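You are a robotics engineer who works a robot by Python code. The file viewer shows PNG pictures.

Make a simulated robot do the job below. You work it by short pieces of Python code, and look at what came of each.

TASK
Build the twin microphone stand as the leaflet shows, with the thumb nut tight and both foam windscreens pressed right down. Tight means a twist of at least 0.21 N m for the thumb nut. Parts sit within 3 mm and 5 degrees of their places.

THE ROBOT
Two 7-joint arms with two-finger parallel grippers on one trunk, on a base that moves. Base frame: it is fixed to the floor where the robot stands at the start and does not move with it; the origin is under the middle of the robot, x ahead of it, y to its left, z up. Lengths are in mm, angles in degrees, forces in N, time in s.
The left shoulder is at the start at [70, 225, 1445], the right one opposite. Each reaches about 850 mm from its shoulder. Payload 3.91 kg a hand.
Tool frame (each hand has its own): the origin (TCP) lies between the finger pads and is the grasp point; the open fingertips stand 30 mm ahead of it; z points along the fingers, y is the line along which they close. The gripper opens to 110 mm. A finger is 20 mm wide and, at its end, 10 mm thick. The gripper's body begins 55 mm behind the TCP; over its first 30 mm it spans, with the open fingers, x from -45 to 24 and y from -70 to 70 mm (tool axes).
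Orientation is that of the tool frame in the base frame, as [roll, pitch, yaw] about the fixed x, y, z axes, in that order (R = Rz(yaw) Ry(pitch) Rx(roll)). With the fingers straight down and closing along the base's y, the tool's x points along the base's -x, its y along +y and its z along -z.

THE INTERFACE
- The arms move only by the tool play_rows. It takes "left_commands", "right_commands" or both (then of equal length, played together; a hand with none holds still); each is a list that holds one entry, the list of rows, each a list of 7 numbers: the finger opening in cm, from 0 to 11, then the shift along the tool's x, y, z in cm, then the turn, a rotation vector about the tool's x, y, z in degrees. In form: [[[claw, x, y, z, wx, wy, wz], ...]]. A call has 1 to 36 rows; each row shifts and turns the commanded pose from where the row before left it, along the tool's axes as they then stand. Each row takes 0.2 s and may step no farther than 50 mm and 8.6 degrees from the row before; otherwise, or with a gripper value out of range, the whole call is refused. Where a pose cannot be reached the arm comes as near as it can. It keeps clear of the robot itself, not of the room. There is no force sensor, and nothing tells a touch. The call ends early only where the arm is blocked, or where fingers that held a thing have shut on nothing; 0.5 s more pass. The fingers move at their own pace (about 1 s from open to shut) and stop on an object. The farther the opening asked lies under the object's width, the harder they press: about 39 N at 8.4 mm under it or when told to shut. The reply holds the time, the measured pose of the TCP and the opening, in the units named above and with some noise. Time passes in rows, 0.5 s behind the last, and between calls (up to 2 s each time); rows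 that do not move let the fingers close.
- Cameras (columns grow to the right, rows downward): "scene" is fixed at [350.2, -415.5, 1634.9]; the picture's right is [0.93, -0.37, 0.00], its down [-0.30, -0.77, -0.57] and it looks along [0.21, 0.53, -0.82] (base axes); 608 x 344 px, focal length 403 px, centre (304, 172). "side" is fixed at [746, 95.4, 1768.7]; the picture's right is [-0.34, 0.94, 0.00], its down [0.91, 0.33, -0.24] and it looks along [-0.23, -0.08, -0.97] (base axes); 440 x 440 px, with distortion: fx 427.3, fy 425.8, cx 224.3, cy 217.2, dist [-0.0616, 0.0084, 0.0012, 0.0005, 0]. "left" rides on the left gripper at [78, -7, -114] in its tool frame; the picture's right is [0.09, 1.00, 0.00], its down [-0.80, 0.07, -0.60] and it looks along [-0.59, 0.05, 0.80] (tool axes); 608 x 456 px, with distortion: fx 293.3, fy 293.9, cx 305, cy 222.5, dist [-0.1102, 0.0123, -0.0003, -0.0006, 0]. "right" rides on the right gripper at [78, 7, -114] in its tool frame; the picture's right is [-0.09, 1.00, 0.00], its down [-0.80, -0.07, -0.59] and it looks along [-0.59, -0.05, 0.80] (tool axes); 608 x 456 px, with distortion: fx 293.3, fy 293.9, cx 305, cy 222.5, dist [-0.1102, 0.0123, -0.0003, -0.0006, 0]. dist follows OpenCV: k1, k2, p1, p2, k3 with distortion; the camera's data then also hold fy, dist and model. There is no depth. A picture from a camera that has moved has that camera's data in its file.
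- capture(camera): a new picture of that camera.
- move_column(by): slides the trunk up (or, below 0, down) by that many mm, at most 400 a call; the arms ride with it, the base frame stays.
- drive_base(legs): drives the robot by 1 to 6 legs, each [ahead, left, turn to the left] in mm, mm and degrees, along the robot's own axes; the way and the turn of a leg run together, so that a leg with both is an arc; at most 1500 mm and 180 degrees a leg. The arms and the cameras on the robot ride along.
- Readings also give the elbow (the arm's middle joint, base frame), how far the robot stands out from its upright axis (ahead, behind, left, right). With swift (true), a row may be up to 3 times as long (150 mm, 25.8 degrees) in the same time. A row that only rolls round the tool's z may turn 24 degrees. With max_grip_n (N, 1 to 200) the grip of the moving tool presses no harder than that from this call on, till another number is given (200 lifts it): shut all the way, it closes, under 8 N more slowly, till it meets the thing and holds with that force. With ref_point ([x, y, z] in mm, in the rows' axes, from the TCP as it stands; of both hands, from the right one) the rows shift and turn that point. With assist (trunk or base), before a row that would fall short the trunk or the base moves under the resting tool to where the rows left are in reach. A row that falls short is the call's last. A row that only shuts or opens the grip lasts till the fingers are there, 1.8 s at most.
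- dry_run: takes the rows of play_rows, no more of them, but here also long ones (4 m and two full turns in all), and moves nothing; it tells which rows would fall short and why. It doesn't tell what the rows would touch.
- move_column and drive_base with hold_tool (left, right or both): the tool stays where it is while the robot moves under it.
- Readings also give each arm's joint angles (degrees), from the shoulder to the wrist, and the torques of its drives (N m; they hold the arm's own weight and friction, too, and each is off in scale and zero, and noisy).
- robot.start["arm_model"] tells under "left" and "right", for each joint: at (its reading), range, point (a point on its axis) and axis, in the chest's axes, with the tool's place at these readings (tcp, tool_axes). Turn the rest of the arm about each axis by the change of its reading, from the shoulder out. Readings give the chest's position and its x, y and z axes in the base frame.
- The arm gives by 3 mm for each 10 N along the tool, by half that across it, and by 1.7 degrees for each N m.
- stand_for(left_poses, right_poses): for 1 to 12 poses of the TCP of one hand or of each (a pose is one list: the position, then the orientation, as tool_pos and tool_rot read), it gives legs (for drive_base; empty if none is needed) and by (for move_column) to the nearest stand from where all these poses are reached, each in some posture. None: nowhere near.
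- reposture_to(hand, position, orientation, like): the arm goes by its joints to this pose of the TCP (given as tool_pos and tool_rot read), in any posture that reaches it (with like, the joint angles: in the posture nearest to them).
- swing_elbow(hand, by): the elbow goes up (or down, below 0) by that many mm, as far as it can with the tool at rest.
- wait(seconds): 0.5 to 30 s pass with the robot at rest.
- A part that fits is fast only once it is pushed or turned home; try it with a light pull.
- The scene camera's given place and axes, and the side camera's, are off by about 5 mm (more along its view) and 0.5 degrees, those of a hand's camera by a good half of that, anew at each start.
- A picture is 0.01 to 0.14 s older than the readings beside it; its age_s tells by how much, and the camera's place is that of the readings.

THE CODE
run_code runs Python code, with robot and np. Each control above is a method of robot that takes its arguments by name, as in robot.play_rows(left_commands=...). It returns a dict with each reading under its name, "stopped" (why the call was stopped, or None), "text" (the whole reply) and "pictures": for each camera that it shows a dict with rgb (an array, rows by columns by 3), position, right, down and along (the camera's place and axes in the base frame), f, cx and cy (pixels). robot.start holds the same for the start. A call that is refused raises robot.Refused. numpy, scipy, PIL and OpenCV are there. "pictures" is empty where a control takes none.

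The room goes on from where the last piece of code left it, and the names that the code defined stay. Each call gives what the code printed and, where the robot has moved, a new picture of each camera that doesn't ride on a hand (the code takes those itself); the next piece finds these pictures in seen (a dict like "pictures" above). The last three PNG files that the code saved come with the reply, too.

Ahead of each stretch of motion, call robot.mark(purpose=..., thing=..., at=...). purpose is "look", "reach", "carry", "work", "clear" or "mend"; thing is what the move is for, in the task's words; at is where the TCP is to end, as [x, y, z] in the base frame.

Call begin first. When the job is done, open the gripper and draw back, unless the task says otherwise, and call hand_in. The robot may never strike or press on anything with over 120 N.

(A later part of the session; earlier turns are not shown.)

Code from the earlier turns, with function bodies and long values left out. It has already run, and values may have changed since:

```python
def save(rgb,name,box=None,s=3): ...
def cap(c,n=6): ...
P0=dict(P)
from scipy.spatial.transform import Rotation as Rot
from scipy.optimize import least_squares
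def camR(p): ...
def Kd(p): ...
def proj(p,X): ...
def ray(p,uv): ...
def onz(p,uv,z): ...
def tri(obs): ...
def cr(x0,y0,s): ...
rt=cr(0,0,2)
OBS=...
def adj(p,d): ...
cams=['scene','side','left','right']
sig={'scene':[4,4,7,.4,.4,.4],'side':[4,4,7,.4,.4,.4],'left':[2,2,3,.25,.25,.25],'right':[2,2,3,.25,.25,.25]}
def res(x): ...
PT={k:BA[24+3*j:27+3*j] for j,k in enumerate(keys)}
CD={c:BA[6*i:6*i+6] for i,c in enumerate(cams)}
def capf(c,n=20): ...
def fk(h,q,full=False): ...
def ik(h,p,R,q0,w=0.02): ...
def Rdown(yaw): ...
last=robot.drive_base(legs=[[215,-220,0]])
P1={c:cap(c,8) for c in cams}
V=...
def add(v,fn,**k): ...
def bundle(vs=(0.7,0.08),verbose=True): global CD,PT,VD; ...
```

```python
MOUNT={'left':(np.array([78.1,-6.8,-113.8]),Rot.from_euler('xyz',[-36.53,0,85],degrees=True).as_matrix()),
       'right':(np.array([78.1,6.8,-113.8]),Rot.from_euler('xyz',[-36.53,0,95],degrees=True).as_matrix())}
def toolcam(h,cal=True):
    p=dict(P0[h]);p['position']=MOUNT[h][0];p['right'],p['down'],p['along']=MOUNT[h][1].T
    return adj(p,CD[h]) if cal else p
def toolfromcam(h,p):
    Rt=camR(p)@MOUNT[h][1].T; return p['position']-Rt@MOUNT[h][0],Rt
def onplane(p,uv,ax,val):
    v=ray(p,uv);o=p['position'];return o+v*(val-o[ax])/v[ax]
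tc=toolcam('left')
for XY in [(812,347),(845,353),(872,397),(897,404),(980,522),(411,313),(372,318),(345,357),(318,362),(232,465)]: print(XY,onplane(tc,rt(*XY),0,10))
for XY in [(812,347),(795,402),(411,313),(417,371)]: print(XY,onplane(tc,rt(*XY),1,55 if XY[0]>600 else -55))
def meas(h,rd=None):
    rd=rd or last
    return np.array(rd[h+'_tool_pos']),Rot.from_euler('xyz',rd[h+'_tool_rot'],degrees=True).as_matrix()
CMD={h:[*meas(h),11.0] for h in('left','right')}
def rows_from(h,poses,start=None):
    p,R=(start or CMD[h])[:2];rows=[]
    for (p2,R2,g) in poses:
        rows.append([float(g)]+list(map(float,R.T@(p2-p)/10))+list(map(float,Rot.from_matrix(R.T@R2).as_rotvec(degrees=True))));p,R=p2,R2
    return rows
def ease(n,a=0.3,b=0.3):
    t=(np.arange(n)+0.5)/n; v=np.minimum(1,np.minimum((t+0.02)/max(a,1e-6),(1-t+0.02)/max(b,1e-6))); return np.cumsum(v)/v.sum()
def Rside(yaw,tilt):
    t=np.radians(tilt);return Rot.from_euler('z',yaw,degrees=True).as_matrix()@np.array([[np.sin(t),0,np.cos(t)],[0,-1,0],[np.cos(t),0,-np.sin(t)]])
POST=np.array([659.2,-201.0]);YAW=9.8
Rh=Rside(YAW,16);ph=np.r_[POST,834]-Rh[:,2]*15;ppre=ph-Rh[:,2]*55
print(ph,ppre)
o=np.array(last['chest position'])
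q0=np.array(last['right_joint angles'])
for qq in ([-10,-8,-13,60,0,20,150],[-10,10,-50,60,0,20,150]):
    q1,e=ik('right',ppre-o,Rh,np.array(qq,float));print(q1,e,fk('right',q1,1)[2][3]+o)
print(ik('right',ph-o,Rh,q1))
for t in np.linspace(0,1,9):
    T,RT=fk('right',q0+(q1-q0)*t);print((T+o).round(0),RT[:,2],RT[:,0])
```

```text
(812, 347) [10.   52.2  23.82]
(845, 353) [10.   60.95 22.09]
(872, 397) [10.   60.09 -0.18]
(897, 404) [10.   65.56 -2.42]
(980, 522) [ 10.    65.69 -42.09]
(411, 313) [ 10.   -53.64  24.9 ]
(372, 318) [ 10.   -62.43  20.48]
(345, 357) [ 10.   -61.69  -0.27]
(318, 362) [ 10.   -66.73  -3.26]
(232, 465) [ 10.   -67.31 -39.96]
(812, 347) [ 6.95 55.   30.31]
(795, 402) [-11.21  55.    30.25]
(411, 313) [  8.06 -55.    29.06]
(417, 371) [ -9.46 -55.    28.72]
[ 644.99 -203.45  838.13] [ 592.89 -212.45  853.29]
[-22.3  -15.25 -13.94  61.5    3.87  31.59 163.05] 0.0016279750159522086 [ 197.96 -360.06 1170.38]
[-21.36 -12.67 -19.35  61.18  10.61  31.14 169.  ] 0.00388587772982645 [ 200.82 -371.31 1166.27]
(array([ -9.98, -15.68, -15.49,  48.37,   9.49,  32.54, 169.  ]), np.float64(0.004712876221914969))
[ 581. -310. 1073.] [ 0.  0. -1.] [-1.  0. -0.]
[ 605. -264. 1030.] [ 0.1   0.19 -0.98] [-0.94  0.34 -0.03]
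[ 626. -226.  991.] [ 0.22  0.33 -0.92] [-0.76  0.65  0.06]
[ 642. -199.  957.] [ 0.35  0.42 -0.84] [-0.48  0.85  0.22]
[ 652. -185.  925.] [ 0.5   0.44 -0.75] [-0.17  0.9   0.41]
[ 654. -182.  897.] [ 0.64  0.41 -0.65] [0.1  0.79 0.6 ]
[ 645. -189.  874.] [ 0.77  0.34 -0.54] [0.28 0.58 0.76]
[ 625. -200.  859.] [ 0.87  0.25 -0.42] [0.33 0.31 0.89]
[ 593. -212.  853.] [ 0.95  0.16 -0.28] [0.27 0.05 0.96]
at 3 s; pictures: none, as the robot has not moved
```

```python
from scipy.spatial.transform import Slerp
def lerpR(Ra,Rb,t): return Ra@Rot.from_rotvec(t*Rot.from_matrix(Ra.T@Rb).as_rotvec()).as_matrix()
def line(h,p,R=None,g=None,n=6,a=0.3,b=0.4,start=None,g0=None):
    p0,R0,gg=start or CMD[h];R=R0 if R is None else R;g=gg if g is None else g;p=np.array(p,float)
    return [(p0+(p-p0)*t,lerpR(R0,R,t),g) for t in ease(n,a,b)]
def play(dry=False,quiet=False,kw={},**hp):
    global last
    args={h+'_commands':[rows_from(h,ps)] for h,ps in hp.items()}
    if dry:
        r=robot.dry_run(**args);print(r['text']);return r
    last=robot.play_rows(**args,**kw)
    for h,ps in hp.items(): CMD[h]=list(ps[-1])
    if last['stopped']: print('STOPPED',last['stopped'],last['text'])
    if not quiet: status()
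    return last
def status():
    print('t',last['time'],'chest',last['chest position'])
    for h in('left','right'):
        p,R=meas(h);print(h,p,'err',p-CMD[h][0],'rerr',Rot.from_matrix(R@CMD[h][1].T).as_rotvec(degrees=True),'w',last[h+'_gripper_width'],'\n   q',last[h+'_joint angles'],'tq',last[h+'_joint torques'])
N=27
Ra=CMD['right'][1]
rv=Rot.from_matrix(Ra.T@Rh).as_rotvec();print(np.degrees(rv),np.degrees(np.linalg.norm(rv)))
Rm=lerpR(Ra,Rh,.5);print(Rm[:,2],Rm[:,0])
BAR=np.array([602.7,250.8]);BYAW=10.3
pl=line('left',[*BAR,885],Rdown(90+BYAW),4.6,n=N)
pr=line('right',ppre,Rh,6.0,n=N,a=.2,b=.2)
play(dry=True,left=pl,right=pr)
pl2=line('left',[*BAR,814],start=pl[-1],n=6);pr2=line('right',ph,start=pr[-1],n=6)
play(dry=True,left=pl+pl2,right=pr+pr2);
```

```text
[-103.81    8.89  137.24] 172.3066486079496
[ 0.39  0.64 -0.66] [-0.41  0.77  0.5 ]
right hand would fall short: row 10, 11, 12, 13, 14, 15, 16, 17, 18, 19, 20, 21, 22, 23, 24, 25, 26 (row 10: joint 2, 5 at its end (1 is at the shoulder); short by 10.0 mm and 7.0 degrees; another posture of the arm reaches the last pose; with assist the robot looks for a place from which the rows are in reach)
right hand would fall short: row 10, 11, 12, 13, 14, 15, 16, 17, 18, 19, 20, 21, 22, 23, 24, 25, 26, 28, 29, 30, 31, 32 (row 10: joint 2, 5 at its end (1 is at the shoulder); short by 10.0 mm and 7.0 degrees; another posture of the arm reaches the last pose; with assist the robot looks for a place from which the rows are in reach)
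at 3 s; pictures: scene, side
```

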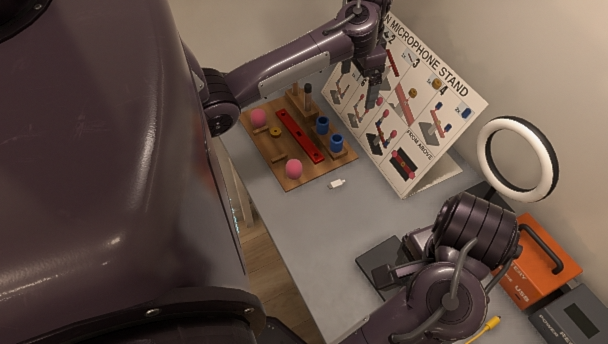

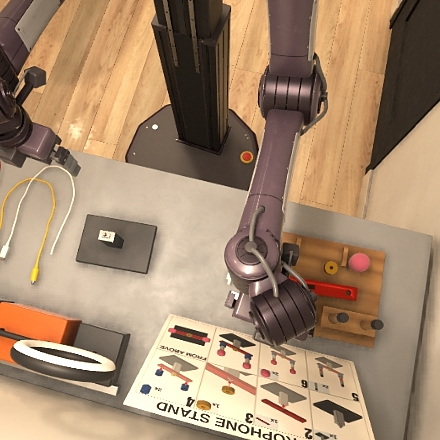

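```python
q1,e=ik('right',ppre-o,Rh,np.array([-10,-8,-13,60,0,20,150.]))
N=29
E0=Ra@fk('right',q0)[1].T;E1=Rh@fk('right',q1)[1].T
def ortho(M): u,s,vt=np.linalg.svd(M);return u@vt
pr=[]
for t in ease(N,.2,.2):
    RT=ortho(lerpR(ortho(E0),ortho(E1),t)@fk('right',q0+(q1-q0)*t)[1])
    pr.append((CMD['right'][0]+(ppre-CMD['right'][0])*t,RT,6.0))
rw=np.array(rows_from('right',pr));print(np.linalg.norm(rw[:,4:],axis=1).max())
pl=line('left',[*BAR,885],Rdown(90+BYAW),4.6,n=N)
pl2=line('left',[*BAR,814],start=pl[-1],n=6);pr2=line('right',ph,start=pr[-1],n=6)
r=play(dry=True,left=pl+pl2,right=pr+pr2);print(r.keys())
```

```text
7.775131885452465
every row is in reach
dict_keys(['stopped', 'text', 'every row is in reach', 'pictures'])
at 3 s; pictures: scene, side
```

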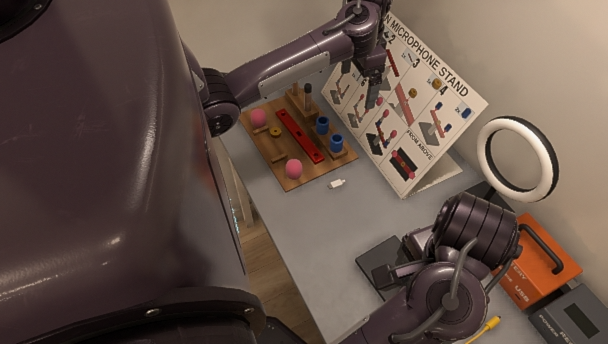

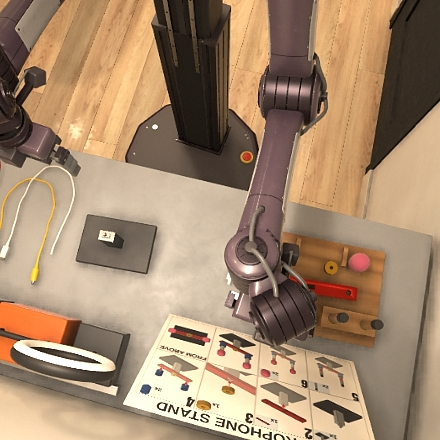

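```python
robot.mark(purpose='reach',thing='red cross bar (right hand: post of the stand, to steady it)',at=[*map(float,BAR),885.])
play(left=pl,right=pr)
LOG={}
def look(name,hs=('left','right'),n=8):
    out={}
    for h in hs:
        p=cap(h,n);LOG[h[0].upper()+name]=p;out[h]=p;p['cmd']=list(CMD[h]);p['meas']=meas(h)
        T,R=toolfromcam(h,p);print(h,'TCP from cam',T,Rot.from_matrix(R@CMD[h][1].T).as_rotvec(degrees=True))
        save(p['rgb'],h+'.png',None,2)
    return out
look('2');
```

```text
STOPPED stopped in row 5 (right hand): the arm was blocked (arm near the robot's body); the commanded pose is now the measured one time: 3.8
left_tool_pos: [700.7, 159.1, 1033.3]
left_tool_rot: [-180.0, -0.3, 177.3]
left_gripper_width: 46.6
left_joint angles: [12.5, 11.7, 6.0, 88.7, 38.8, -106.2, -49.0]
left_joint torques: [11.19, 6.23, 1.49, 8.32, 0.03, -0.19, -0.05]
left_elbow: [368.0, 69.6, 1163.7]
right_tool_pos: [582.4, -304.3, 1062.7]
right_tool_rot: [176.2, 0.9, 174.0]
right_gripper_width: 60.1
right_joint angles: [-12.5, -9.4, -12.0, 119.7, -26.1, -108.7, 40.5]
right_joint torques: [5.16, -2.96, -1.83, 8.0, -0.15, 0.06, 0.04]
right_elbow: [241.8, -388.2, 1150.2]
left joints allow a turn about the tool's z of: [200.0, 0.0]
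right joints allow a turn about the tool's z of: [170.0, 0.0]
trunk travel left (down, up): [-940.0, 0.0]
robot x, y, heading: [217.8, -218.8, 0.2]
stands out: [540.0, 265.0, 433.0, 287.0]
chest position: [221.7, -216.7, 1445.1]
chest axes: [[1.0, 0.0027, -0.0033], [-0.0027, 1.0, -0.0011], [0.0033, 0.0011, 1.0]]
stopped in row 5 (right hand): the arm was blocked (arm near the robot's body); the commanded pose is now the measured one
t 3.8 chest [221.7, -216.7, 1445.1]
left [ 700.7  159.1 1033.3] err [ 98.  -91.7 148.3] rerr [ 0.21  0.24 77.  ] w 46.6 
   q [12.5, 11.7, 6.0, 88.7, 38.8, -106.2, -49.0] tq [11.19, 6.23, 1.49, 8.32, 0.03, -0.19, -0.05]
right [ 582.4 -304.3 1062.7] err [-10.49 -91.85 209.41] rerr [-101.05   -7.79  130.49] w 60.1 
   q [-12.5, -9.4, -12.0, 119.7, -26.1, -108.7, 40.5] tq [5.16, -2.96, -1.83, 8.0, -0.15, 0.06, 0.04]
left TCP from cam [ 701.35  158.62 1033.36] [ 0.13  0.43 77.08]
right TCP from cam [ 581.98 -303.99 1061.87] [-101.07   -7.86  130.46]
at 4 s; pictures: scene, side, left.png, right.png
```

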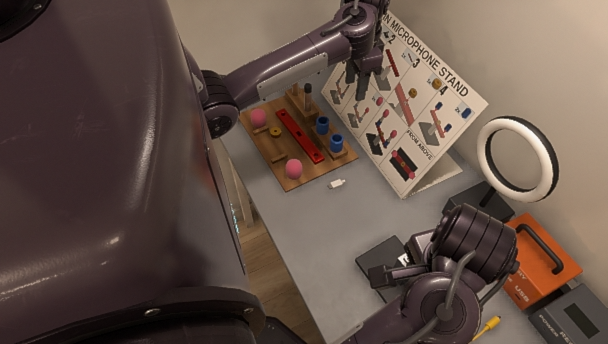

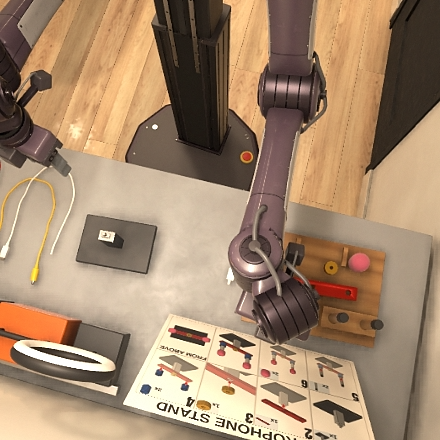

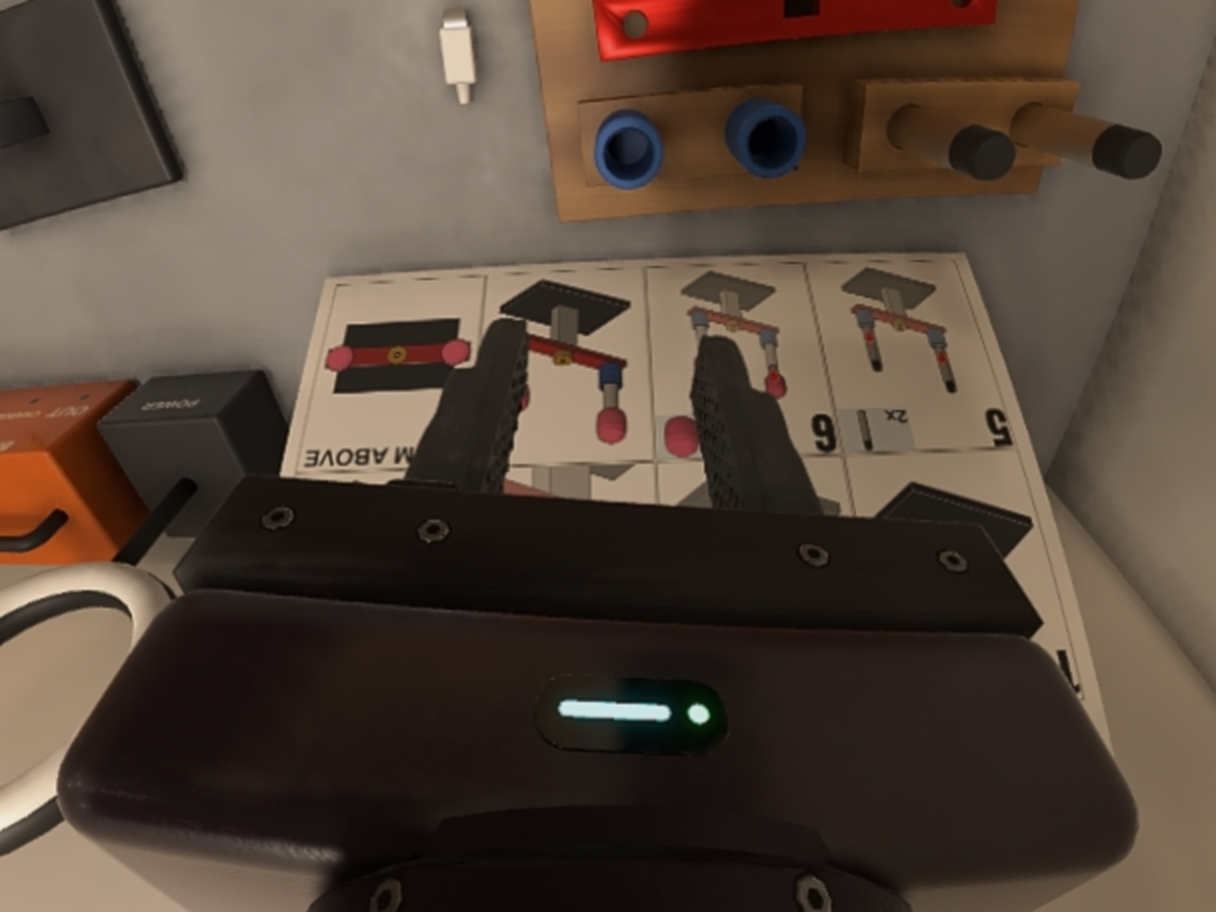

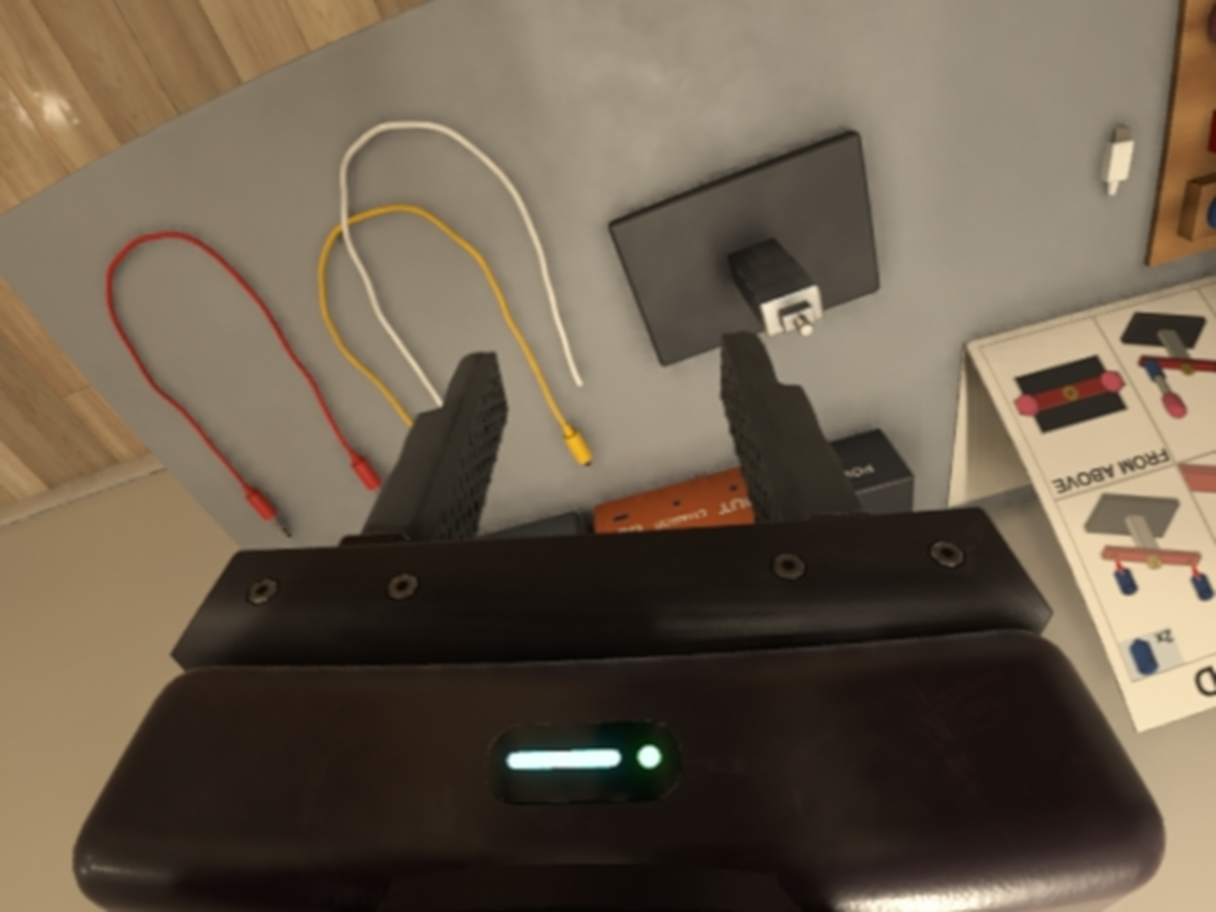

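```python
def resync(h):
    p,R=meas(h);T,R2=toolfromcam(h,robot.capture(camera=h)['pictures'][h]);CMD[h]=[(p+T)/2,lerpR(R,R2,.5),CMD[h][2]]
for h in('left','right'): resync(h)
AC=np.array([np.cos(np.radians(YAW)),np.sin(np.radians(YAW)),0]);AL=np.array([-AC[1],AC[0],0]);Z=np.array([0,0,1.])
PO=np.r_[POST,0]
tcR=toolcam('right')
tg=[PO+Z*875,PO+Z*900,PO+AL*85+Z*890,PO+AL*85+Z*980,PO-AL*85+Z*890,PO-AL*85+Z*980]
o=np.array(last['chest position']);q0=np.array(last['right_joint angles'])
C=PO-AC*40-AL*62+Z*793
for psi in (30,50,70):
  for th in (45,60):
    for phi in (-120,-90,90,120):
        R=Rside(psi,th)@Rot.from_euler('z',phi,degrees=True).as_matrix();p=C-R[:,2]*30
        q,e=ik('right',p-o,R,np.array([-10,10,-13,80,0,-30,0.]))
        uv=proj(tcR,[(R.T@(t-p)) for t in tg])
        print(psi,th,phi,q.round(0),round(e,1),'cam',(p+R@MOUNT['right'][0]).round(0),uv.round(0).astype(int).tolist())
```

```text
30 45 -120 [-16.   5. -20.  76.  -6. -14.  54.] 0.0 cam [ 486. -270.  871.] [[507, 206], [546, 237], [638, 101], [930, 214], [419, 332], [539, 456]]
30 45 -90 [-16.   5. -20.  76.  -6. -14.  84.] 0.0 cam [ 507. -250.  899.] [[523, 102], [586, 114], [651, -140], [196454, -97957], [489, 282], [707, 387]]
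30 45 90 [-16.   5. -20.  76.  -6. -14. -96.] 0.0 cam [ 577. -390.  890.] [[157, 272], [119, 294], [165, 331], [61, 401], [75, 187], [-306, 332]]
30 45 120 [-16.   5. -20.  76.  -6. -14. -66.] 0.0 cam [ 547. -391.  863.] [[227, 313], [204, 342], [267, 359], [204, 444], [117, 275], [-9, 423]]
30 60 -120 [-13.   2. -21.  79.  -3. -36.  53.] 0.0 cam [ 508. -258.  901.] [[524, 230], [568, 270], [700, 116], [7398, 820], [407, 362], [532, 549]]
30 60 -90 [-13.   2. -21.  79.  -3. -36.  83.] 0.0 cam [ 534. -234.  921.] [[544, 121], [618, 143], [1011, -429], [-587638, 227871], [478, 321], [788, 570]]
30 60 90 [-13.   2. -21.  79.  -3. -36. -97.] 0.0 cam [ 602. -375.  914.] [[152, 304], [115, 337], [157, 368], [54, 477], [74, 215], [-3434, 1669]]
30 60 120 [-13.   2. -21.  79.  -3. -36. -67.] 0.0 cam [ 566. -380.  895.] [[228, 341], [206, 379], [268, 394], [213, 509], [112, 298], [-78, 543]]
50 45 -120 [ -9.  12. -19.  71. -27. -14.  51.] 0.0 cam [ 495. -319.  871.] [[481, 232], [515, 260], [578, 159], [702, 252], [401, 351], [524, 482]]
50 45 -90 [ -9.  12. -19.  71. -27. -14.  81.] 0.0 cam [ 508. -293.  899.] [[515, 143], [570, 156], [601, 0], [1806, -336], [474, 310], [694, 426]]
50 45 90 [ -9.  12. -19.  71. -27. -14. -99.] 0.0 cam [ 622. -401.  890.] [[136, 237], [96, 258], [131, 278], [23, 342], [70, 179], [-673, 401]]
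50 45 120 [ -9.  12. -19.  71. -27. -14. -69.] 0.0 cam [ 594. -412.  863.] [[199, 291], [175, 319], [223, 324], [161, 404], [103, 272], [-39, 438]]
50 60 -120 [ -8.   6. -17.  75. -23. -37.  48.] 0.0 cam [ 511. -300.  901.] [[497, 260], [534, 298], [628, 192], [911, 346], [382, 378], [504, 577]]
50 60 -90 [ -8.   6. -17.  75. -23. -37.  78.] 0.0 cam [ 528. -269.  921.] [[539, 168], [600, 193], [690, -5], [278742, -63572], [453, 347], [741, 614]]
50 60 90 [  -8.    6.  -17.   75.  -23.  -37. -102.] 0.0 cam [ 640. -379.  914.] [[123, 269], [82, 300], [107, 319], [-9, 420], [80, 204], [-23757, 9821]]
50 60 120 [ -8.   6. -17.  75. -23. -37. -72.] 0.0 cam [ 608. -395.  895.] [[193, 321], [169, 358], [214, 364], [152, 472], [101, 290], [-196, 632]]
70 45 -120 [  2.  13. -18.  59. -47. -14.  42.] 0.0 cam [ 521. -362.  871.] [[455, 258], [485, 285], [527, 209], [625, 290], [386, 369], [515, 509]]
70 45 -90 [  2.  13. -18.  59. -47. -14.  72.] 0.0 cam [ 524. -333.  899.] [[503, 184], [552, 199], [576, 87], [800, 114], [459, 335], [695, 471]]
70 45 90 [   2.   13.  -18.   59.  -47.  -14. -108.] 0.0 cam [ 667. -396.  890.] [[116, 201], [73, 221], [98, 224], [-20, 283], [73, 185], [-1830, 703]]
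70 45 120 [  2.  13. -18.  59. -47. -14. -78.] 0.0 cam [ 645. -416.  863.] [[170, 268], [144, 298], [179, 289], [113, 369], [97, 277], [-70, 469]]
70 60 -120 [ -0.   8. -15.  68. -41. -38.  40.] 0.0 cam [ 529. -339.  901.] [[466, 289], [498, 325], [568, 249], [691, 365], [357, 392], [484, 612]]
70 60 -90 [ -0.   8. -15.  68. -41. -38.  70.] 0.0 cam [ 534. -304.  921.] [[524, 214], [576, 241], [643, 110], [2582, 77], [427, 370], [731, 692]]
70 60 90 [  -0.    8.  -15.   68.  -41.  -38. -110.] 0.0 cam [ 677. -369.  914.] [[97, 231], [50, 261], [59, 263], [-82, 362], [101, 207], [-316162, 148926]]
70 60 120 [ -0.   8. -15.  68. -41. -38. -80.] 0.0 cam [ 653. -395.  895.] [[159, 299], [132, 336], [159, 333], [89, 439], [102, 289], [-517, 929]]
at 4 s; pictures: none, as the robot has not moved
```

```python
def play(dry=False,quiet=False,kw={},**hp):
    global last
    args={h+'_commands':[rows_from(h,ps)] for h,ps in hp.items()}
    if dry:
        r=robot.dry_run(**args)
        if not r.get('every row is in reach'): print(r['text'])
        return 'every row is in reach' in r['text']
    last=robot.play_rows(**args,**kw)
    for h,ps in hp.items(): CMD[h]=list(ps[-1])
    if last['stopped']:
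        print('STOPPED',last['stopped'])
        for h in hp: resync(h)
    if not quiet: status()
    return not last['stopped']
RS=Rside(28,45)@Rot.from_euler('z',-90,degrees=True).as_matrix()
CS=PO-AC*40-AL*58+Z*792.5
pS=CS-RS[:,2]*30
print(pS,np.degrees(Rot.from_matrix(CMD['right'][1].T@RS).magnitude()))
N=15
pl=line('left',[*BAR,885],Rdown(90+BYAW),4.6,n=N,a=.2,b=.3)
pr=line('right',pS+Z*30,RS,0.0,n=N,a=.2,b=.3)
pr=[(p+np.array([0,-25,0])*np.sin(np.pi*t),R,g) for (p,R,g),t in zip(pr,ease(N,.2,.3))]
q=q0
for p,R,g in pr[::2]:
    q,e=ik('right',p-o,R,q,w=.1);print(p,q.round(0),fk('right',q,1)[2][3].round(0))
for h,ps in(('left',pl),('right',pr)):
    rw=np.array(rows_from(h,ps));print(np.linalg.norm(rw[:,4:],axis=1).max())
print(play(dry=True,left=pl,right=pr))
```

```text
[ 610.93 -274.92  813.71] 68.25194474817422
[ 582.84 -305.25 1057.37] [ -13.   -9.  -12.  119.  -26. -107.   41.] [  20. -174. -292.]
[ 586.56 -311.19 1029.07] [-17.  -9.  -8. 118. -26. -96.  44.] [   1. -177. -289.]
[ 591.41 -315.91  992.16] [-21.  -9.  -4. 115. -25. -82.  48.] [ -21. -177. -284.]
[ 596.26 -314.82  955.26] [-24.  -9.  -2. 110. -23. -67.  52.] [ -35. -178. -279.]
[ 601.11 -306.86  918.35] [-26. -11.  -1. 103. -20. -53.  54.] [ -43. -171. -274.]
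[ 605.97 -292.87  881.44] [-26. -13.   0.  95. -17. -38.  56.] [ -42. -158. -272.]
[ 609.52 -280.16  854.38] [-24. -15.   2.  87. -15. -26.  58.] [ -35. -149. -272.]
[ 610.93 -274.92  843.71] [-23. -16.   2.  83. -15. -22.  59.] [ -30. -145. -273.]
6.504516759869304
5.7623593126976465
every row is in reach
True
at 4 s; pictures: scene, side
```

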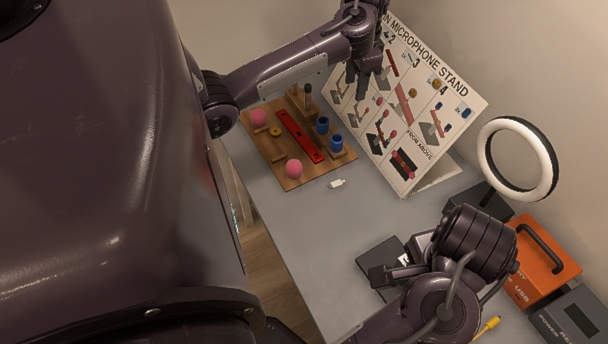

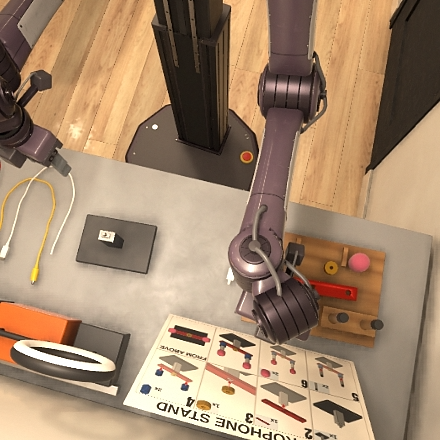

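```python
q1,e=ik('right',pS+Z*30-o,RS,np.array([-14,14,-30,80,-2,-16,95.]),w=.05);print(q1,e)
for t in np.linspace(0,1,9):
    T,RT,pts,_=fk('right',q0+(q1-q0)*t,1);print((T+o).round(0),(T+o+RT[:,2]*30).round(0),'cam',(T+o+RT@MOUNT['right'][0]).round(0),'elb',pts[3].round(0))
```

```text
[-16.11  12.49 -30.24  83.41   1.55 -18.57  94.27] 0.005641025526031349
[ 581. -306. 1066.] [ 582. -304. 1036.] cam [ 501. -299. 1178.] elb [  22. -173. -292.]
[ 596. -284. 1036.] [ 599. -279. 1006.] cam [ 510. -275. 1144.] elb [  19. -186. -294.]
[ 607. -266. 1005.] [ 612. -260.  976.] cam [ 517. -255. 1110.] elb [  16. -200. -295.]
[ 615. -253.  975.] [ 622. -245.  947.] cam [ 522. -238. 1076.] elb [  13. -213. -296.]
[ 620. -245.  946.] [ 630. -237.  918.] cam [ 525. -227. 1044.] elb [  11. -227. -295.]
[ 623. -244.  917.] [ 634. -235.  891.] cam [ 525. -221. 1012.] elb [   8. -241. -295.]
[ 622. -249.  890.] [ 636. -239.  865.] cam [ 523. -222.  982.] elb [   6. -254. -293.]
[ 618. -259.  865.] [ 635. -250.  842.] cam [ 517. -228.  954.] elb [   3. -268. -291.]
[ 611. -275.  844.] [ 630. -265.  822.] cam [ 507. -241.  929.] elb [   1. -281. -288.]
at 4 s; pictures: none, as the robot has not moved
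```

```python
pH=pS+np.array([-40,-50,50.])
q1,e=ik('right',pH-o,RS,np.array([-14,16,-25,80,-2,-16,90.]),w=.05);print(q1,e)
fp=np.array([[x,y,z] for x in(-10,10) for y in(-43,43) for z in(30,0,-40)]+[[x,y,z] for x in(-45,24) for y in(-70,70) for z in(-55,-85)])
def postclear(T,RT):
    X=T+fp@RT.T-PO;d=np.c_[np.maximum(abs(X@AC)-11,0),np.maximum(abs(X@AL)-17,0),np.maximum(X[:,2]-897,0)];return np.linalg.norm(d,axis=1).min(),X[:,2].min()
for t in np.linspace(0,1,9):
    T,RT,pts,_=fk('right',q0+(q1-q0)*t,1);print((T+o).round(0),postclear(T+o,RT),'elb',pts[3].round(0))
```

```text
[-25.78  20.36 -25.81  94.4   -1.   -17.68  96.94] 0.015103970712946262
[ 581. -306. 1066.] (np.float64(158.25704820474152), np.float64(1032.6875380616011)) elb [  22. -173. -292.]
[ 591. -293. 1035.] (np.float64(125.27401425616972), np.float64(998.2230102141127)) elb [  13. -192. -294.]
[ 597. -285. 1004.] (np.float64(95.82463624106492), np.float64(964.584616440573)) elb [   4. -211. -294.]
[ 601. -280.  975.] (np.float64(70.20014228797436), np.float64(932.2521932655122)) elb [  -5. -229. -292.]
[ 601. -280.  947.] (np.float64(49.07772864267061), np.float64(901.7884341308816)) elb [ -14. -248. -289.]
[ 598. -285.  922.] (np.float64(36.64972923443634), np.float64(873.8355580379547)) elb [ -21. -267. -285.]
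[ 592. -295.  899.] (np.float64(42.14720667893507), np.float64(849.094531783195)) elb [ -29. -286. -279.]
[ 583. -308.  879.] (np.float64(59.483279808035995), np.float64(828.2840562686371)) elb [ -35. -304. -272.]
[ 571. -325.  864.] (np.float64(82.29630019713827), np.float64(812.0818993338414)) elb [ -41. -322. -264.]
at 4 s; pictures: none, as the robot has not moved
```

```python
robot.mark(purpose='reach',thing='base plate of the stand, to steady it',at=list(map(float,pH)))
last=robot.reposture_to(hand='right',position=list(map(float,pH)),orientation=list(map(float,Rot.from_matrix(RS).as_euler('xyz',degrees=True))),like=list(map(float,q1)))
print(last['stopped']);CMD['right']=[pH,RS,6.0];status()
if not last['stopped'] and np.linalg.norm(meas('right')[0]-pH)<4:
    robot.mark(purpose='reach',thing='red cross bar',at=[*map(float,BAR),885.])
    N=13
    pl=line('left',[*BAR,885],Rdown(90+BYAW),4.6,n=N,a=.2,b=.3)
    pr=line('right',pS+Z*18,RS,0.0,n=N,a=.5,b=.3)
    play(left=pl,right=pr)
look('3');
```

```text
None
t 6.5 chest [220.3, -215.7, 1444.3]
left [ 700.9  158.8 1033. ] err [-0.13 -0.06 -0.33] rerr [-0.02 -0.04  0.26] w 46.6 
   q [12.5, 11.7, 6.0, 88.6, 38.8, -106.2, -49.0] tq [11.54, 5.49, 1.53, 8.14, 0.01, -0.17, -0.06]
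right [ 571.6 -324.3  862.7] err [ 0.67  0.62 -1.01] rerr [ 0.18 -0.13 -0.1 ] w 60.1 
   q [-26.4, 19.1, -24.2, 94.3, -1.9, -17.1, 95.6] tq [1.16, 1.1, 0.7, 8.6, 0.08, 0.54, 0.06]
t 10.1 chest [219.6, -217.0, 1445.7]
left [601.6 249.5 886.7] err [-1.1 -1.3  1.7] rerr [ 0.31 -0.04  0.2 ] w 46.6 
   q [2.8, 3.3, 37.5, 77.8, -5.4, -81.7, -111.7] tq [7.71, 7.08, 0.41, 8.52, -0.07, -0.07, -0.12]
right [ 612.5 -277.4  831.5] err [ 1.57 -2.48 -0.21] rerr [-0. -0.  0.] w 0.1 
   q [-16.1, 10.5, -27.7, 80.7, 0.2, -16.6, 92.1] tq [4.12, -3.69, -2.71, 8.9, -1.26, 0.94, 0.15]
left TCP from cam [601.66 250.27 885.92] [ 0.39 -0.08  0.35]
right TCP from cam [ 612.5  -277.09  829.32] [ 0.08  0.03 -0.04]
at 10 s; pictures: scene, side, left.png, right.png
```

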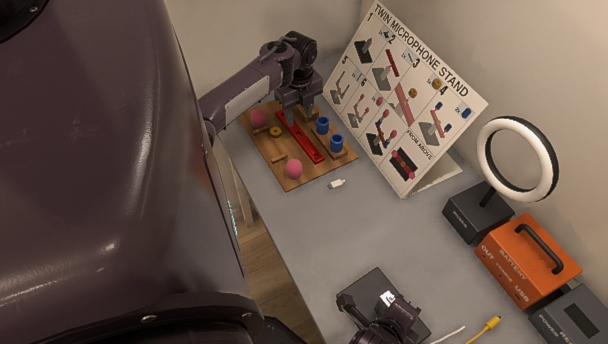

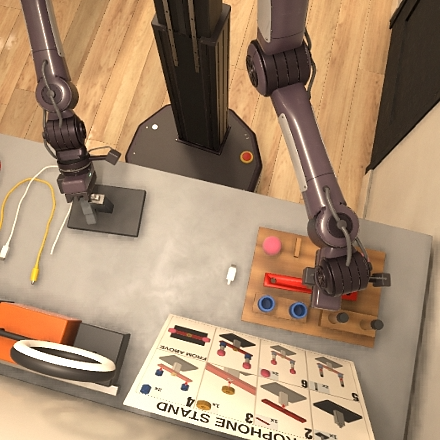

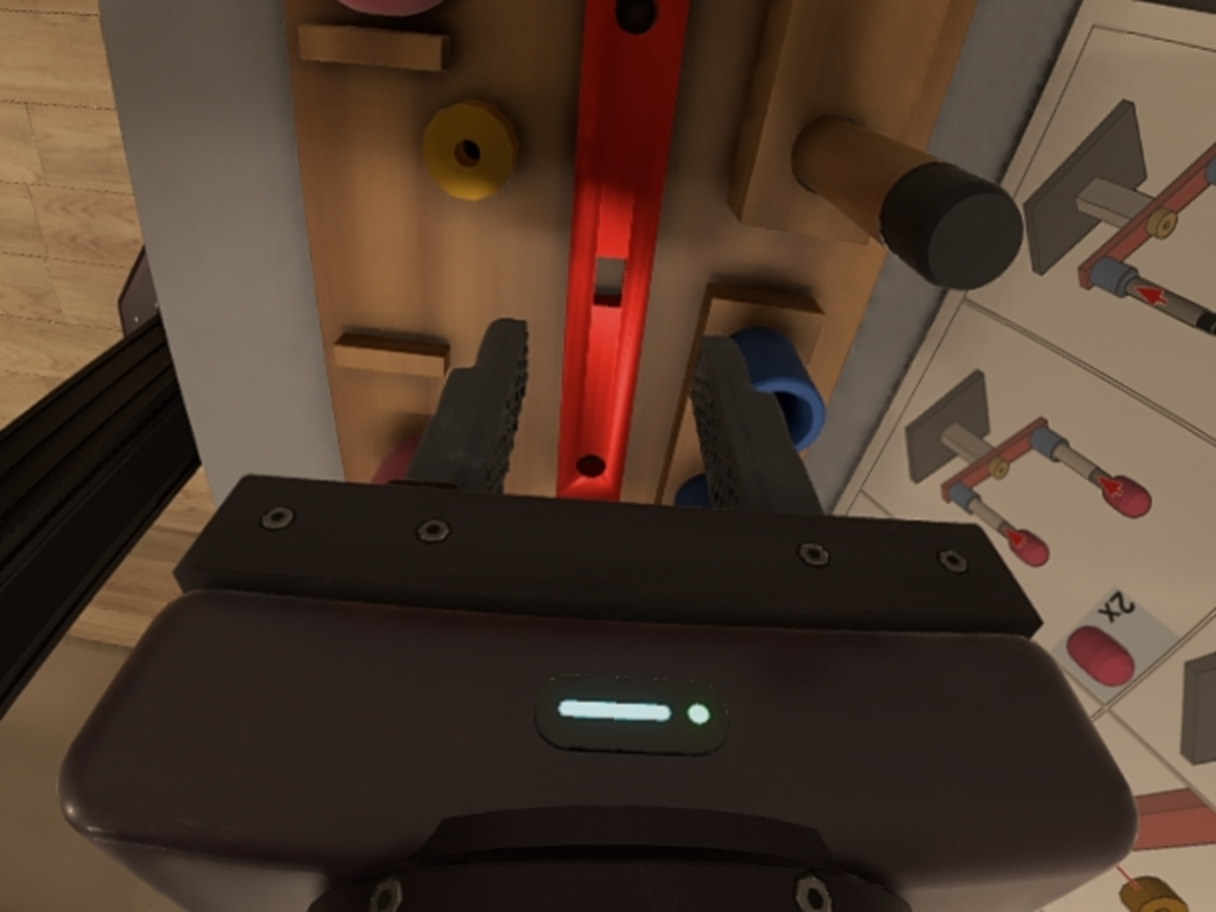

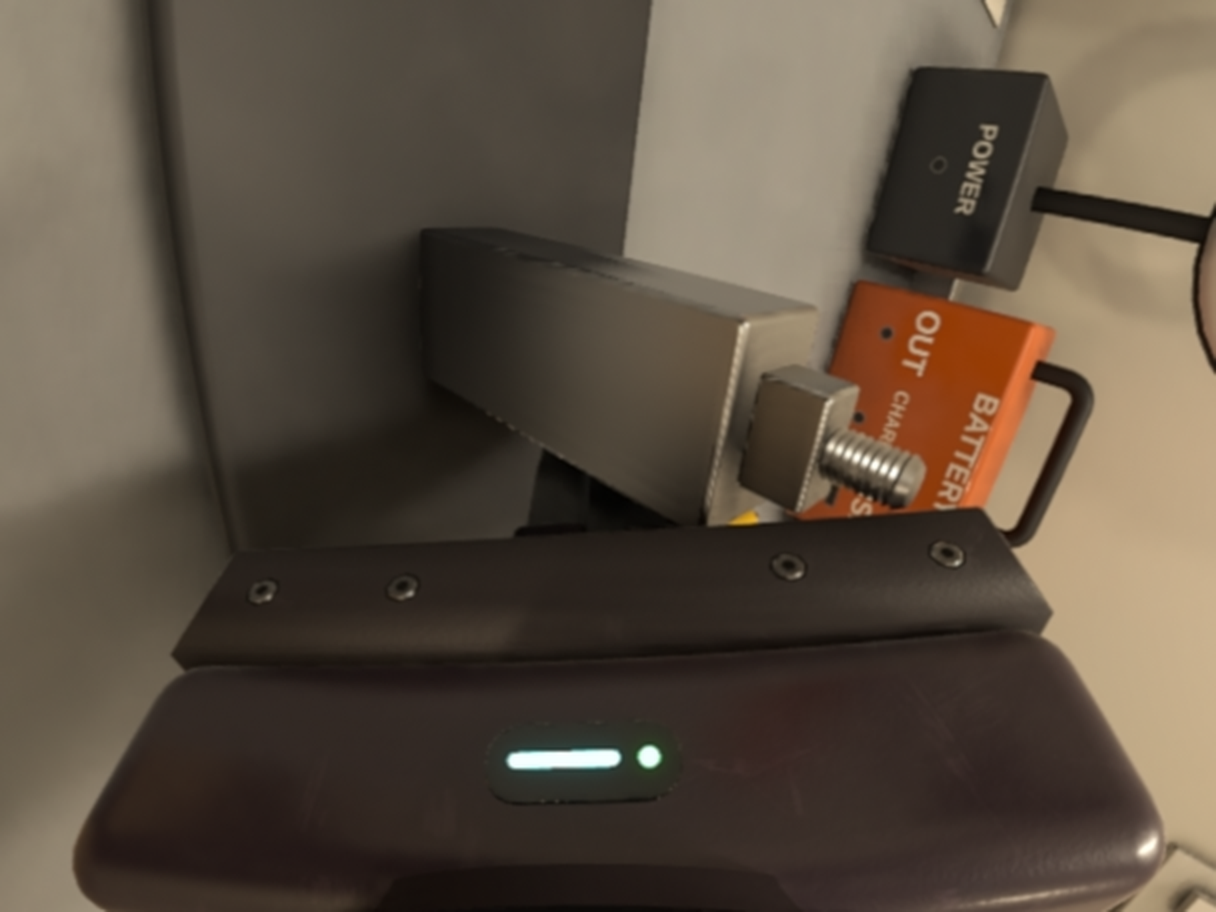

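```python
S3={c:cap(c,10) for c in('scene','side')}
save(np.hstack([P0['side']['rgb'][130:300,0:190],S3['side']['rgb'][130:300,0:190]]),'a.png',None,4)
save(np.hstack([P0['scene']['rgb'][210:344,320:520],S3['scene']['rgb'][210:344,320:520]]),'b.png',None,4)
save(S3['side']['rgb'],'c.png',(50,140,160,245),10)
print(last['text'])
```

```text
time: 10.1
left_tool_pos: [601.6, 249.5, 886.7]
left_tool_rot: [179.9, -0.3, 100.5]
left_gripper_width: 46.6
left_joint angles: [2.8, 3.3, 37.5, 77.8, -5.4, -81.7, -111.7]
left_joint torques: [7.71, 7.08, 0.41, 8.52, -0.07, -0.07, -0.12]
left_elbow: [315.3, 39.0, 1147.1]
right_tool_pos: [612.5, -277.4, 831.5]
right_tool_rot: [135.0, 0.0, 118.0]
right_gripper_width: 0.1
right_joint angles: [-16.1, 10.5, -27.7, 80.7, 0.2, -16.6, 92.1]
right_joint torques: [4.12, -3.69, -2.71, 8.9, -1.26, 0.94, 0.15]
right_elbow: [220.6, -487.7, 1154.9]
left joints allow a turn about the tool's z of: [170.0, -360.0]
right joints allow a turn about the tool's z of: [60.0, -360.0]
trunk travel left (down, up): [-940.0, 0.0]
robot x, y, heading: [217.8, -218.8, 0.2]
stands out: [446.0, 265.0, 567.0, 342.0]
chest position: [219.6, -217.0, 1445.7]
chest axes: [[1.0, 0.0027, -0.0021], [-0.0027, 1.0, 0.0001], [0.0021, -0.0001, 1.0]]
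at 10 s; pictures: a.png, b.png, c.png
```

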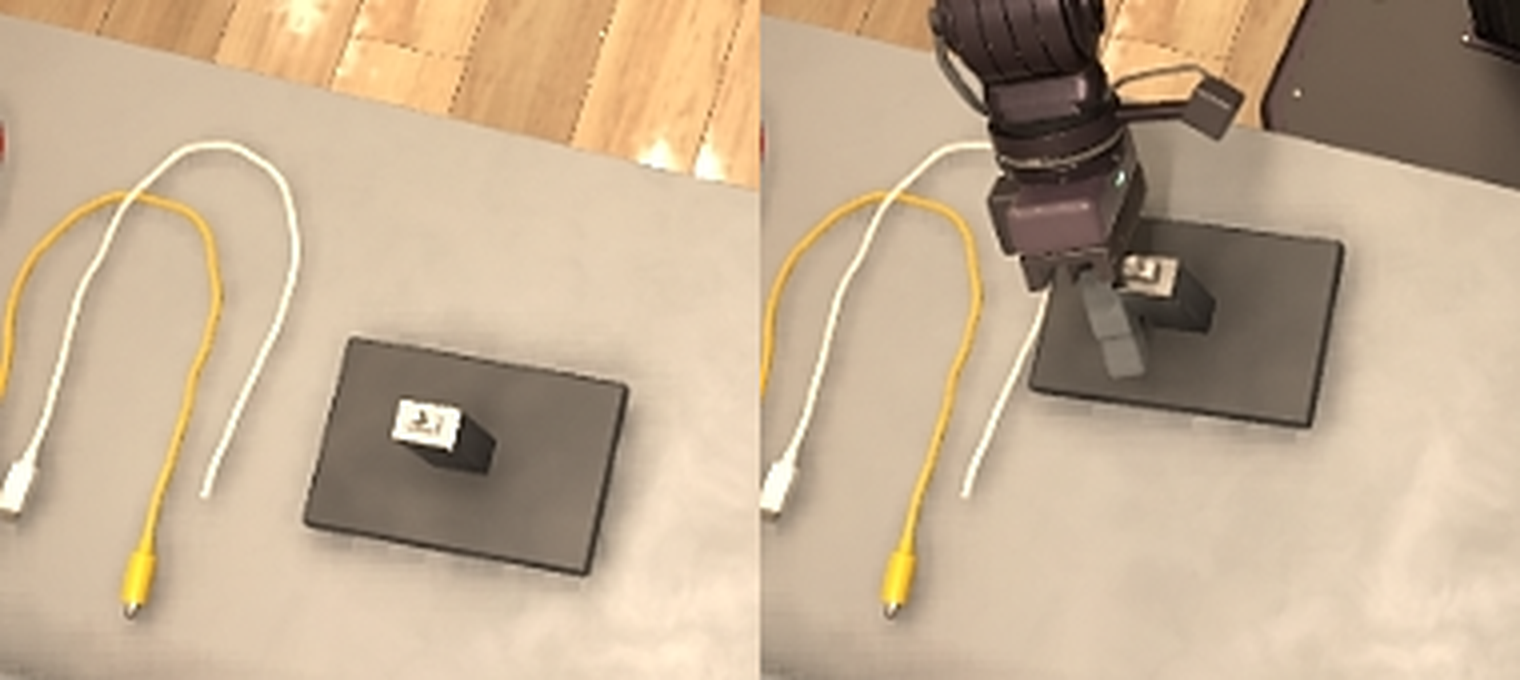

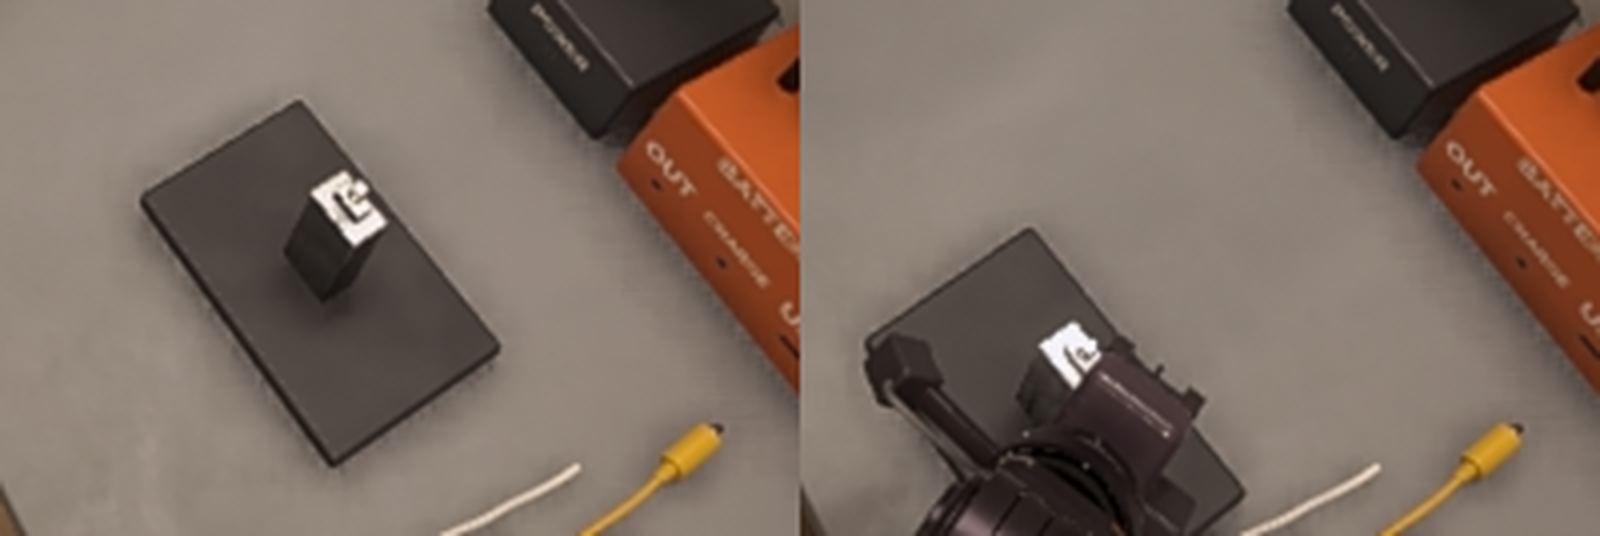

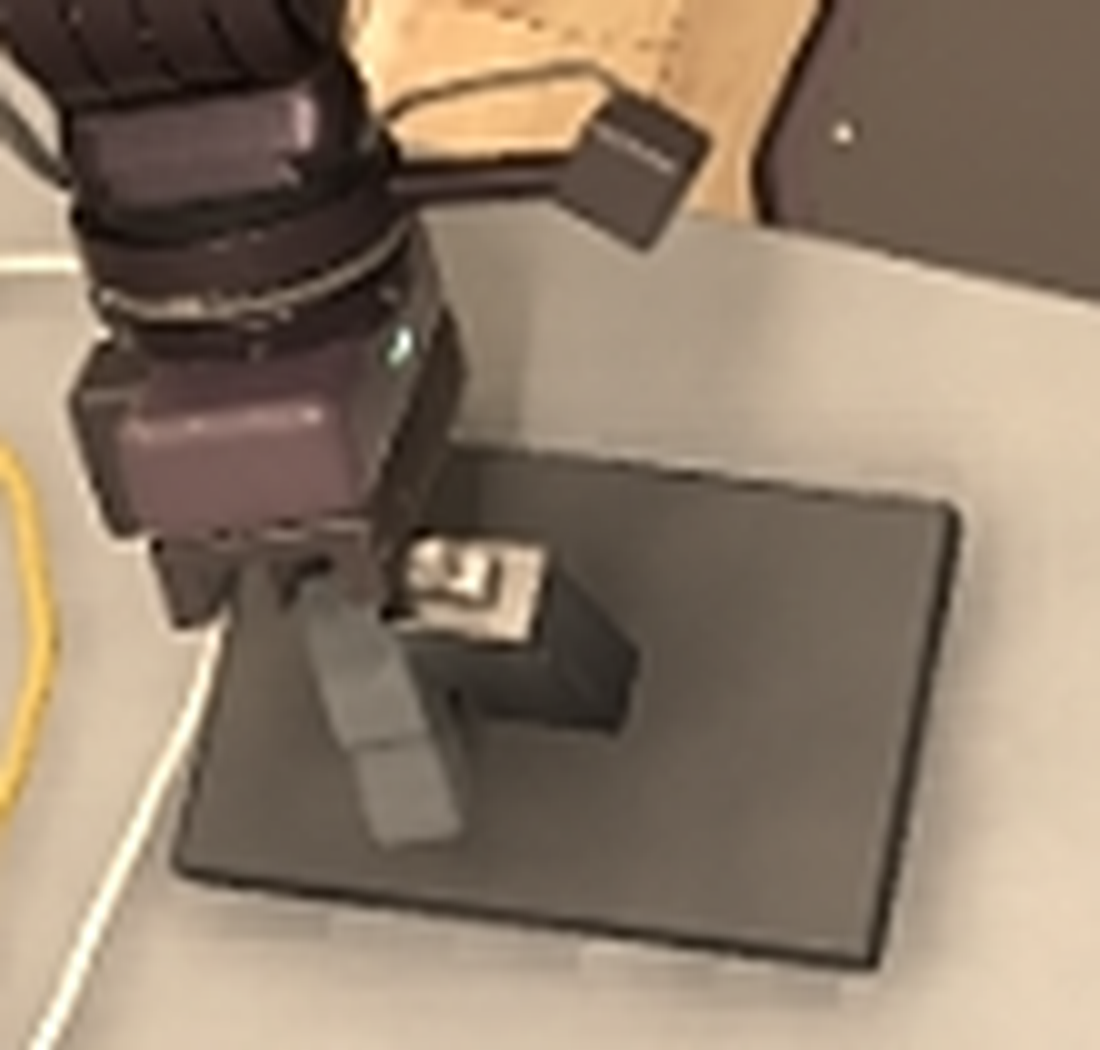

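```python
def hc(p,h): return adj(p,CD[h])
QS={c:adj(P0[c],CD[c]) for c in('scene','side')}
mod={'bn+':[-55.8,83.8,788.7],'bf+':[55.8,83.8,788.7],'bf-':[55.8,-83.8,788.7],'bn-':[-55.8,-83.8,788.7],'pn+':[-11,16.3,874.7],'pf+':[11,16.3,874.7],'pn-':[-11,-16.3,874.7],'pf-':[11,-16.3,874.7],'qn+':[-11,16.3,788.7],'qf+':[11,16.3,788.7],'qn-':[-11,-16.3,788.7]}
def fitbase(ob):
    def r(x): 
        R=Rot.from_euler('xyz',x[3:],degrees=True).as_matrix()
        return np.concatenate([proj(c,R@(np.array(mod[k])-Z*780)+x[:3])[0]-uv for c,k,uv in ob])
    s=least_squares(r,[600,-250,780,0,0,8]);print(s.x,s.fun.round(1));return s.x
f1=cr(50,140,10);f2=cr(120,210,4);cR=hc(LOG['R3'],'right')
fitbase([(QS['side'],'bn+',f1(955,512)),(QS['side'],'bf+',f1(872,962)),(QS['side'],'bf-',f1(175,865)),(QS['side'],'pn+',f1(546,545)),(QS['side'],'pf+',f1(531,644)),
(QS['scene'],'bf+',f2(1030,228)),(QS['scene'],'bf-',f2(1245,492)),
(cR,'pn+',rt(743,322)),(cR,'pf+',rt(815,308)),(cR,'pn-',rt(705,520)),(cR,'qn+',rt(420,232)),(cR,'qn-',rt(425,378)),(cR,'qf+',rt(495,228))]);
```

```text
[ 592.3  -257.24  778.49   -0.45    1.07   13.21] [-0.8 -0.1 -0.1  0.4 -0.1  1.9 -0.6  1.7 -0.9  1.5  0.   0.4  1.2 -0.5  0.1 -0.9  0.2 -1.   0.1  2.3 -1.2  1.1 -1.2 -3.7  0.9  1.9]
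at 10 s; pictures: none, as the robot has not moved
```

```python
def curve(h,pts,R=None,g=None,n=12,a=.25,b=.3,r=40,start=None,rspan=(0,1),gat=0):
    """polyline with rounded corners, eased"""
    p0,R0,g0=start or CMD[h];R=R0 if R is None else R;g=g0 if g is None else g
    W=[np.array(p0,float)]+[np.array(p,float) for p in pts];D=[W[0]]
    rr=r if isinstance(r,(list,tuple)) else [r]*len(pts)
    for i in range(1,len(W)-1):
        u=W[i-1]-W[i];v=W[i+1]-W[i];lu,lv=np.linalg.norm(u),np.linalg.norm(v)
        A=W[i]+u/lu*min(rr[i-1],lu*(1 if i==1 else .5));B=W[i]+v/lv*min(rr[i-1],lv*(1 if i==len(W)-2 else .5))
        D+=[(1-t)**2*A+2*t*(1-t)*W[i]+t*t*B for t in np.linspace(0,1,20)]
    D.append(W[-1]);D=np.array(D);s=np.r_[0,np.cumsum(np.linalg.norm(np.diff(D,axis=0),axis=1))];s/=s[-1]
    out=[]
    for i,t in enumerate(ease(n,a,b)):
        u=np.clip((t-rspan[0])/(rspan[1]-rspan[0]),0,1)
        out.append((np.array([np.interp(t,s,D[:,k]) for k in range(3)]),lerpR(R0,R,u),g if i>=gat else g0))
    return out
def boxpts(x,y,z,st=6):
    g=[np.linspace(a,b,max(2,int((b-a)/st)+1)) for a,b in(x,y,z)];G=np.array(np.meshgrid(*g)).reshape(3,-1).T
    return G[(np.isin(G[:,0],x))|(np.isin(G[:,1],y))|(np.isin(G[:,2],z))]
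BODY=np.vstack([boxpts((-45,24),(-70,70),(-85,-55)),boxpts((-55,30),(-72,72),(-130,-85)),boxpts((55,108),(-25,25),(-155,-100))])
def handpts(g): 
    w=g*5;return np.vstack([BODY,boxpts((-10,10),(w,w+13),(-55,30)),boxpts((-10,10),(-w-13,-w),(-55,30))])
def cylclear(ps,c,rad,top):
    out=[]
    for p,R,g in ps:
        X=p+handpts(g)@R.T;d=np.c_[np.maximum(np.linalg.norm(X[:,:2]-c[:2],axis=1)-rad,0),np.maximum(X[:,2]-top,0)];out.append(np.linalg.norm(d,axis=1).min())
    return np.array(out).round(0)
def steps(h,ps):
    rw=np.array(rows_from(h,ps));print(h,len(rw),'max mm',np.linalg.norm(rw[:,1:4],axis=1).max()*10,'deg',np.linalg.norm(rw[:,4:],axis=1).max())
B2=np.array([592.3,-258.5])
p0=CMD['right'][0]
pr=curve('right',[p0+[12,-36,6],[612,-312,950],[*B2,950]],Rdown(103),4.6,n=16,a=.55,b=.25,r=[15,35],rspan=(.15,1),gat=9)
steps('right',pr);print(cylclear(pr,B2,18,875));print(cylclear(pr,B2,4,897));print(play(dry=True,right=pr))
```

```text
right 16 max mm 18.60181300450295 deg 5.431652532093567
[ 0.  1.  7. 14. 22. 31. 31. 31. 30. 30. 35. 40. 43. 44. 45. 45.]
[ 2.  3.  8. 16. 26. 35. 40. 45. 44. 43. 41. 34. 28. 27. 29. 30.]
every row is in reach
True
at 10 s; pictures: scene, side
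```

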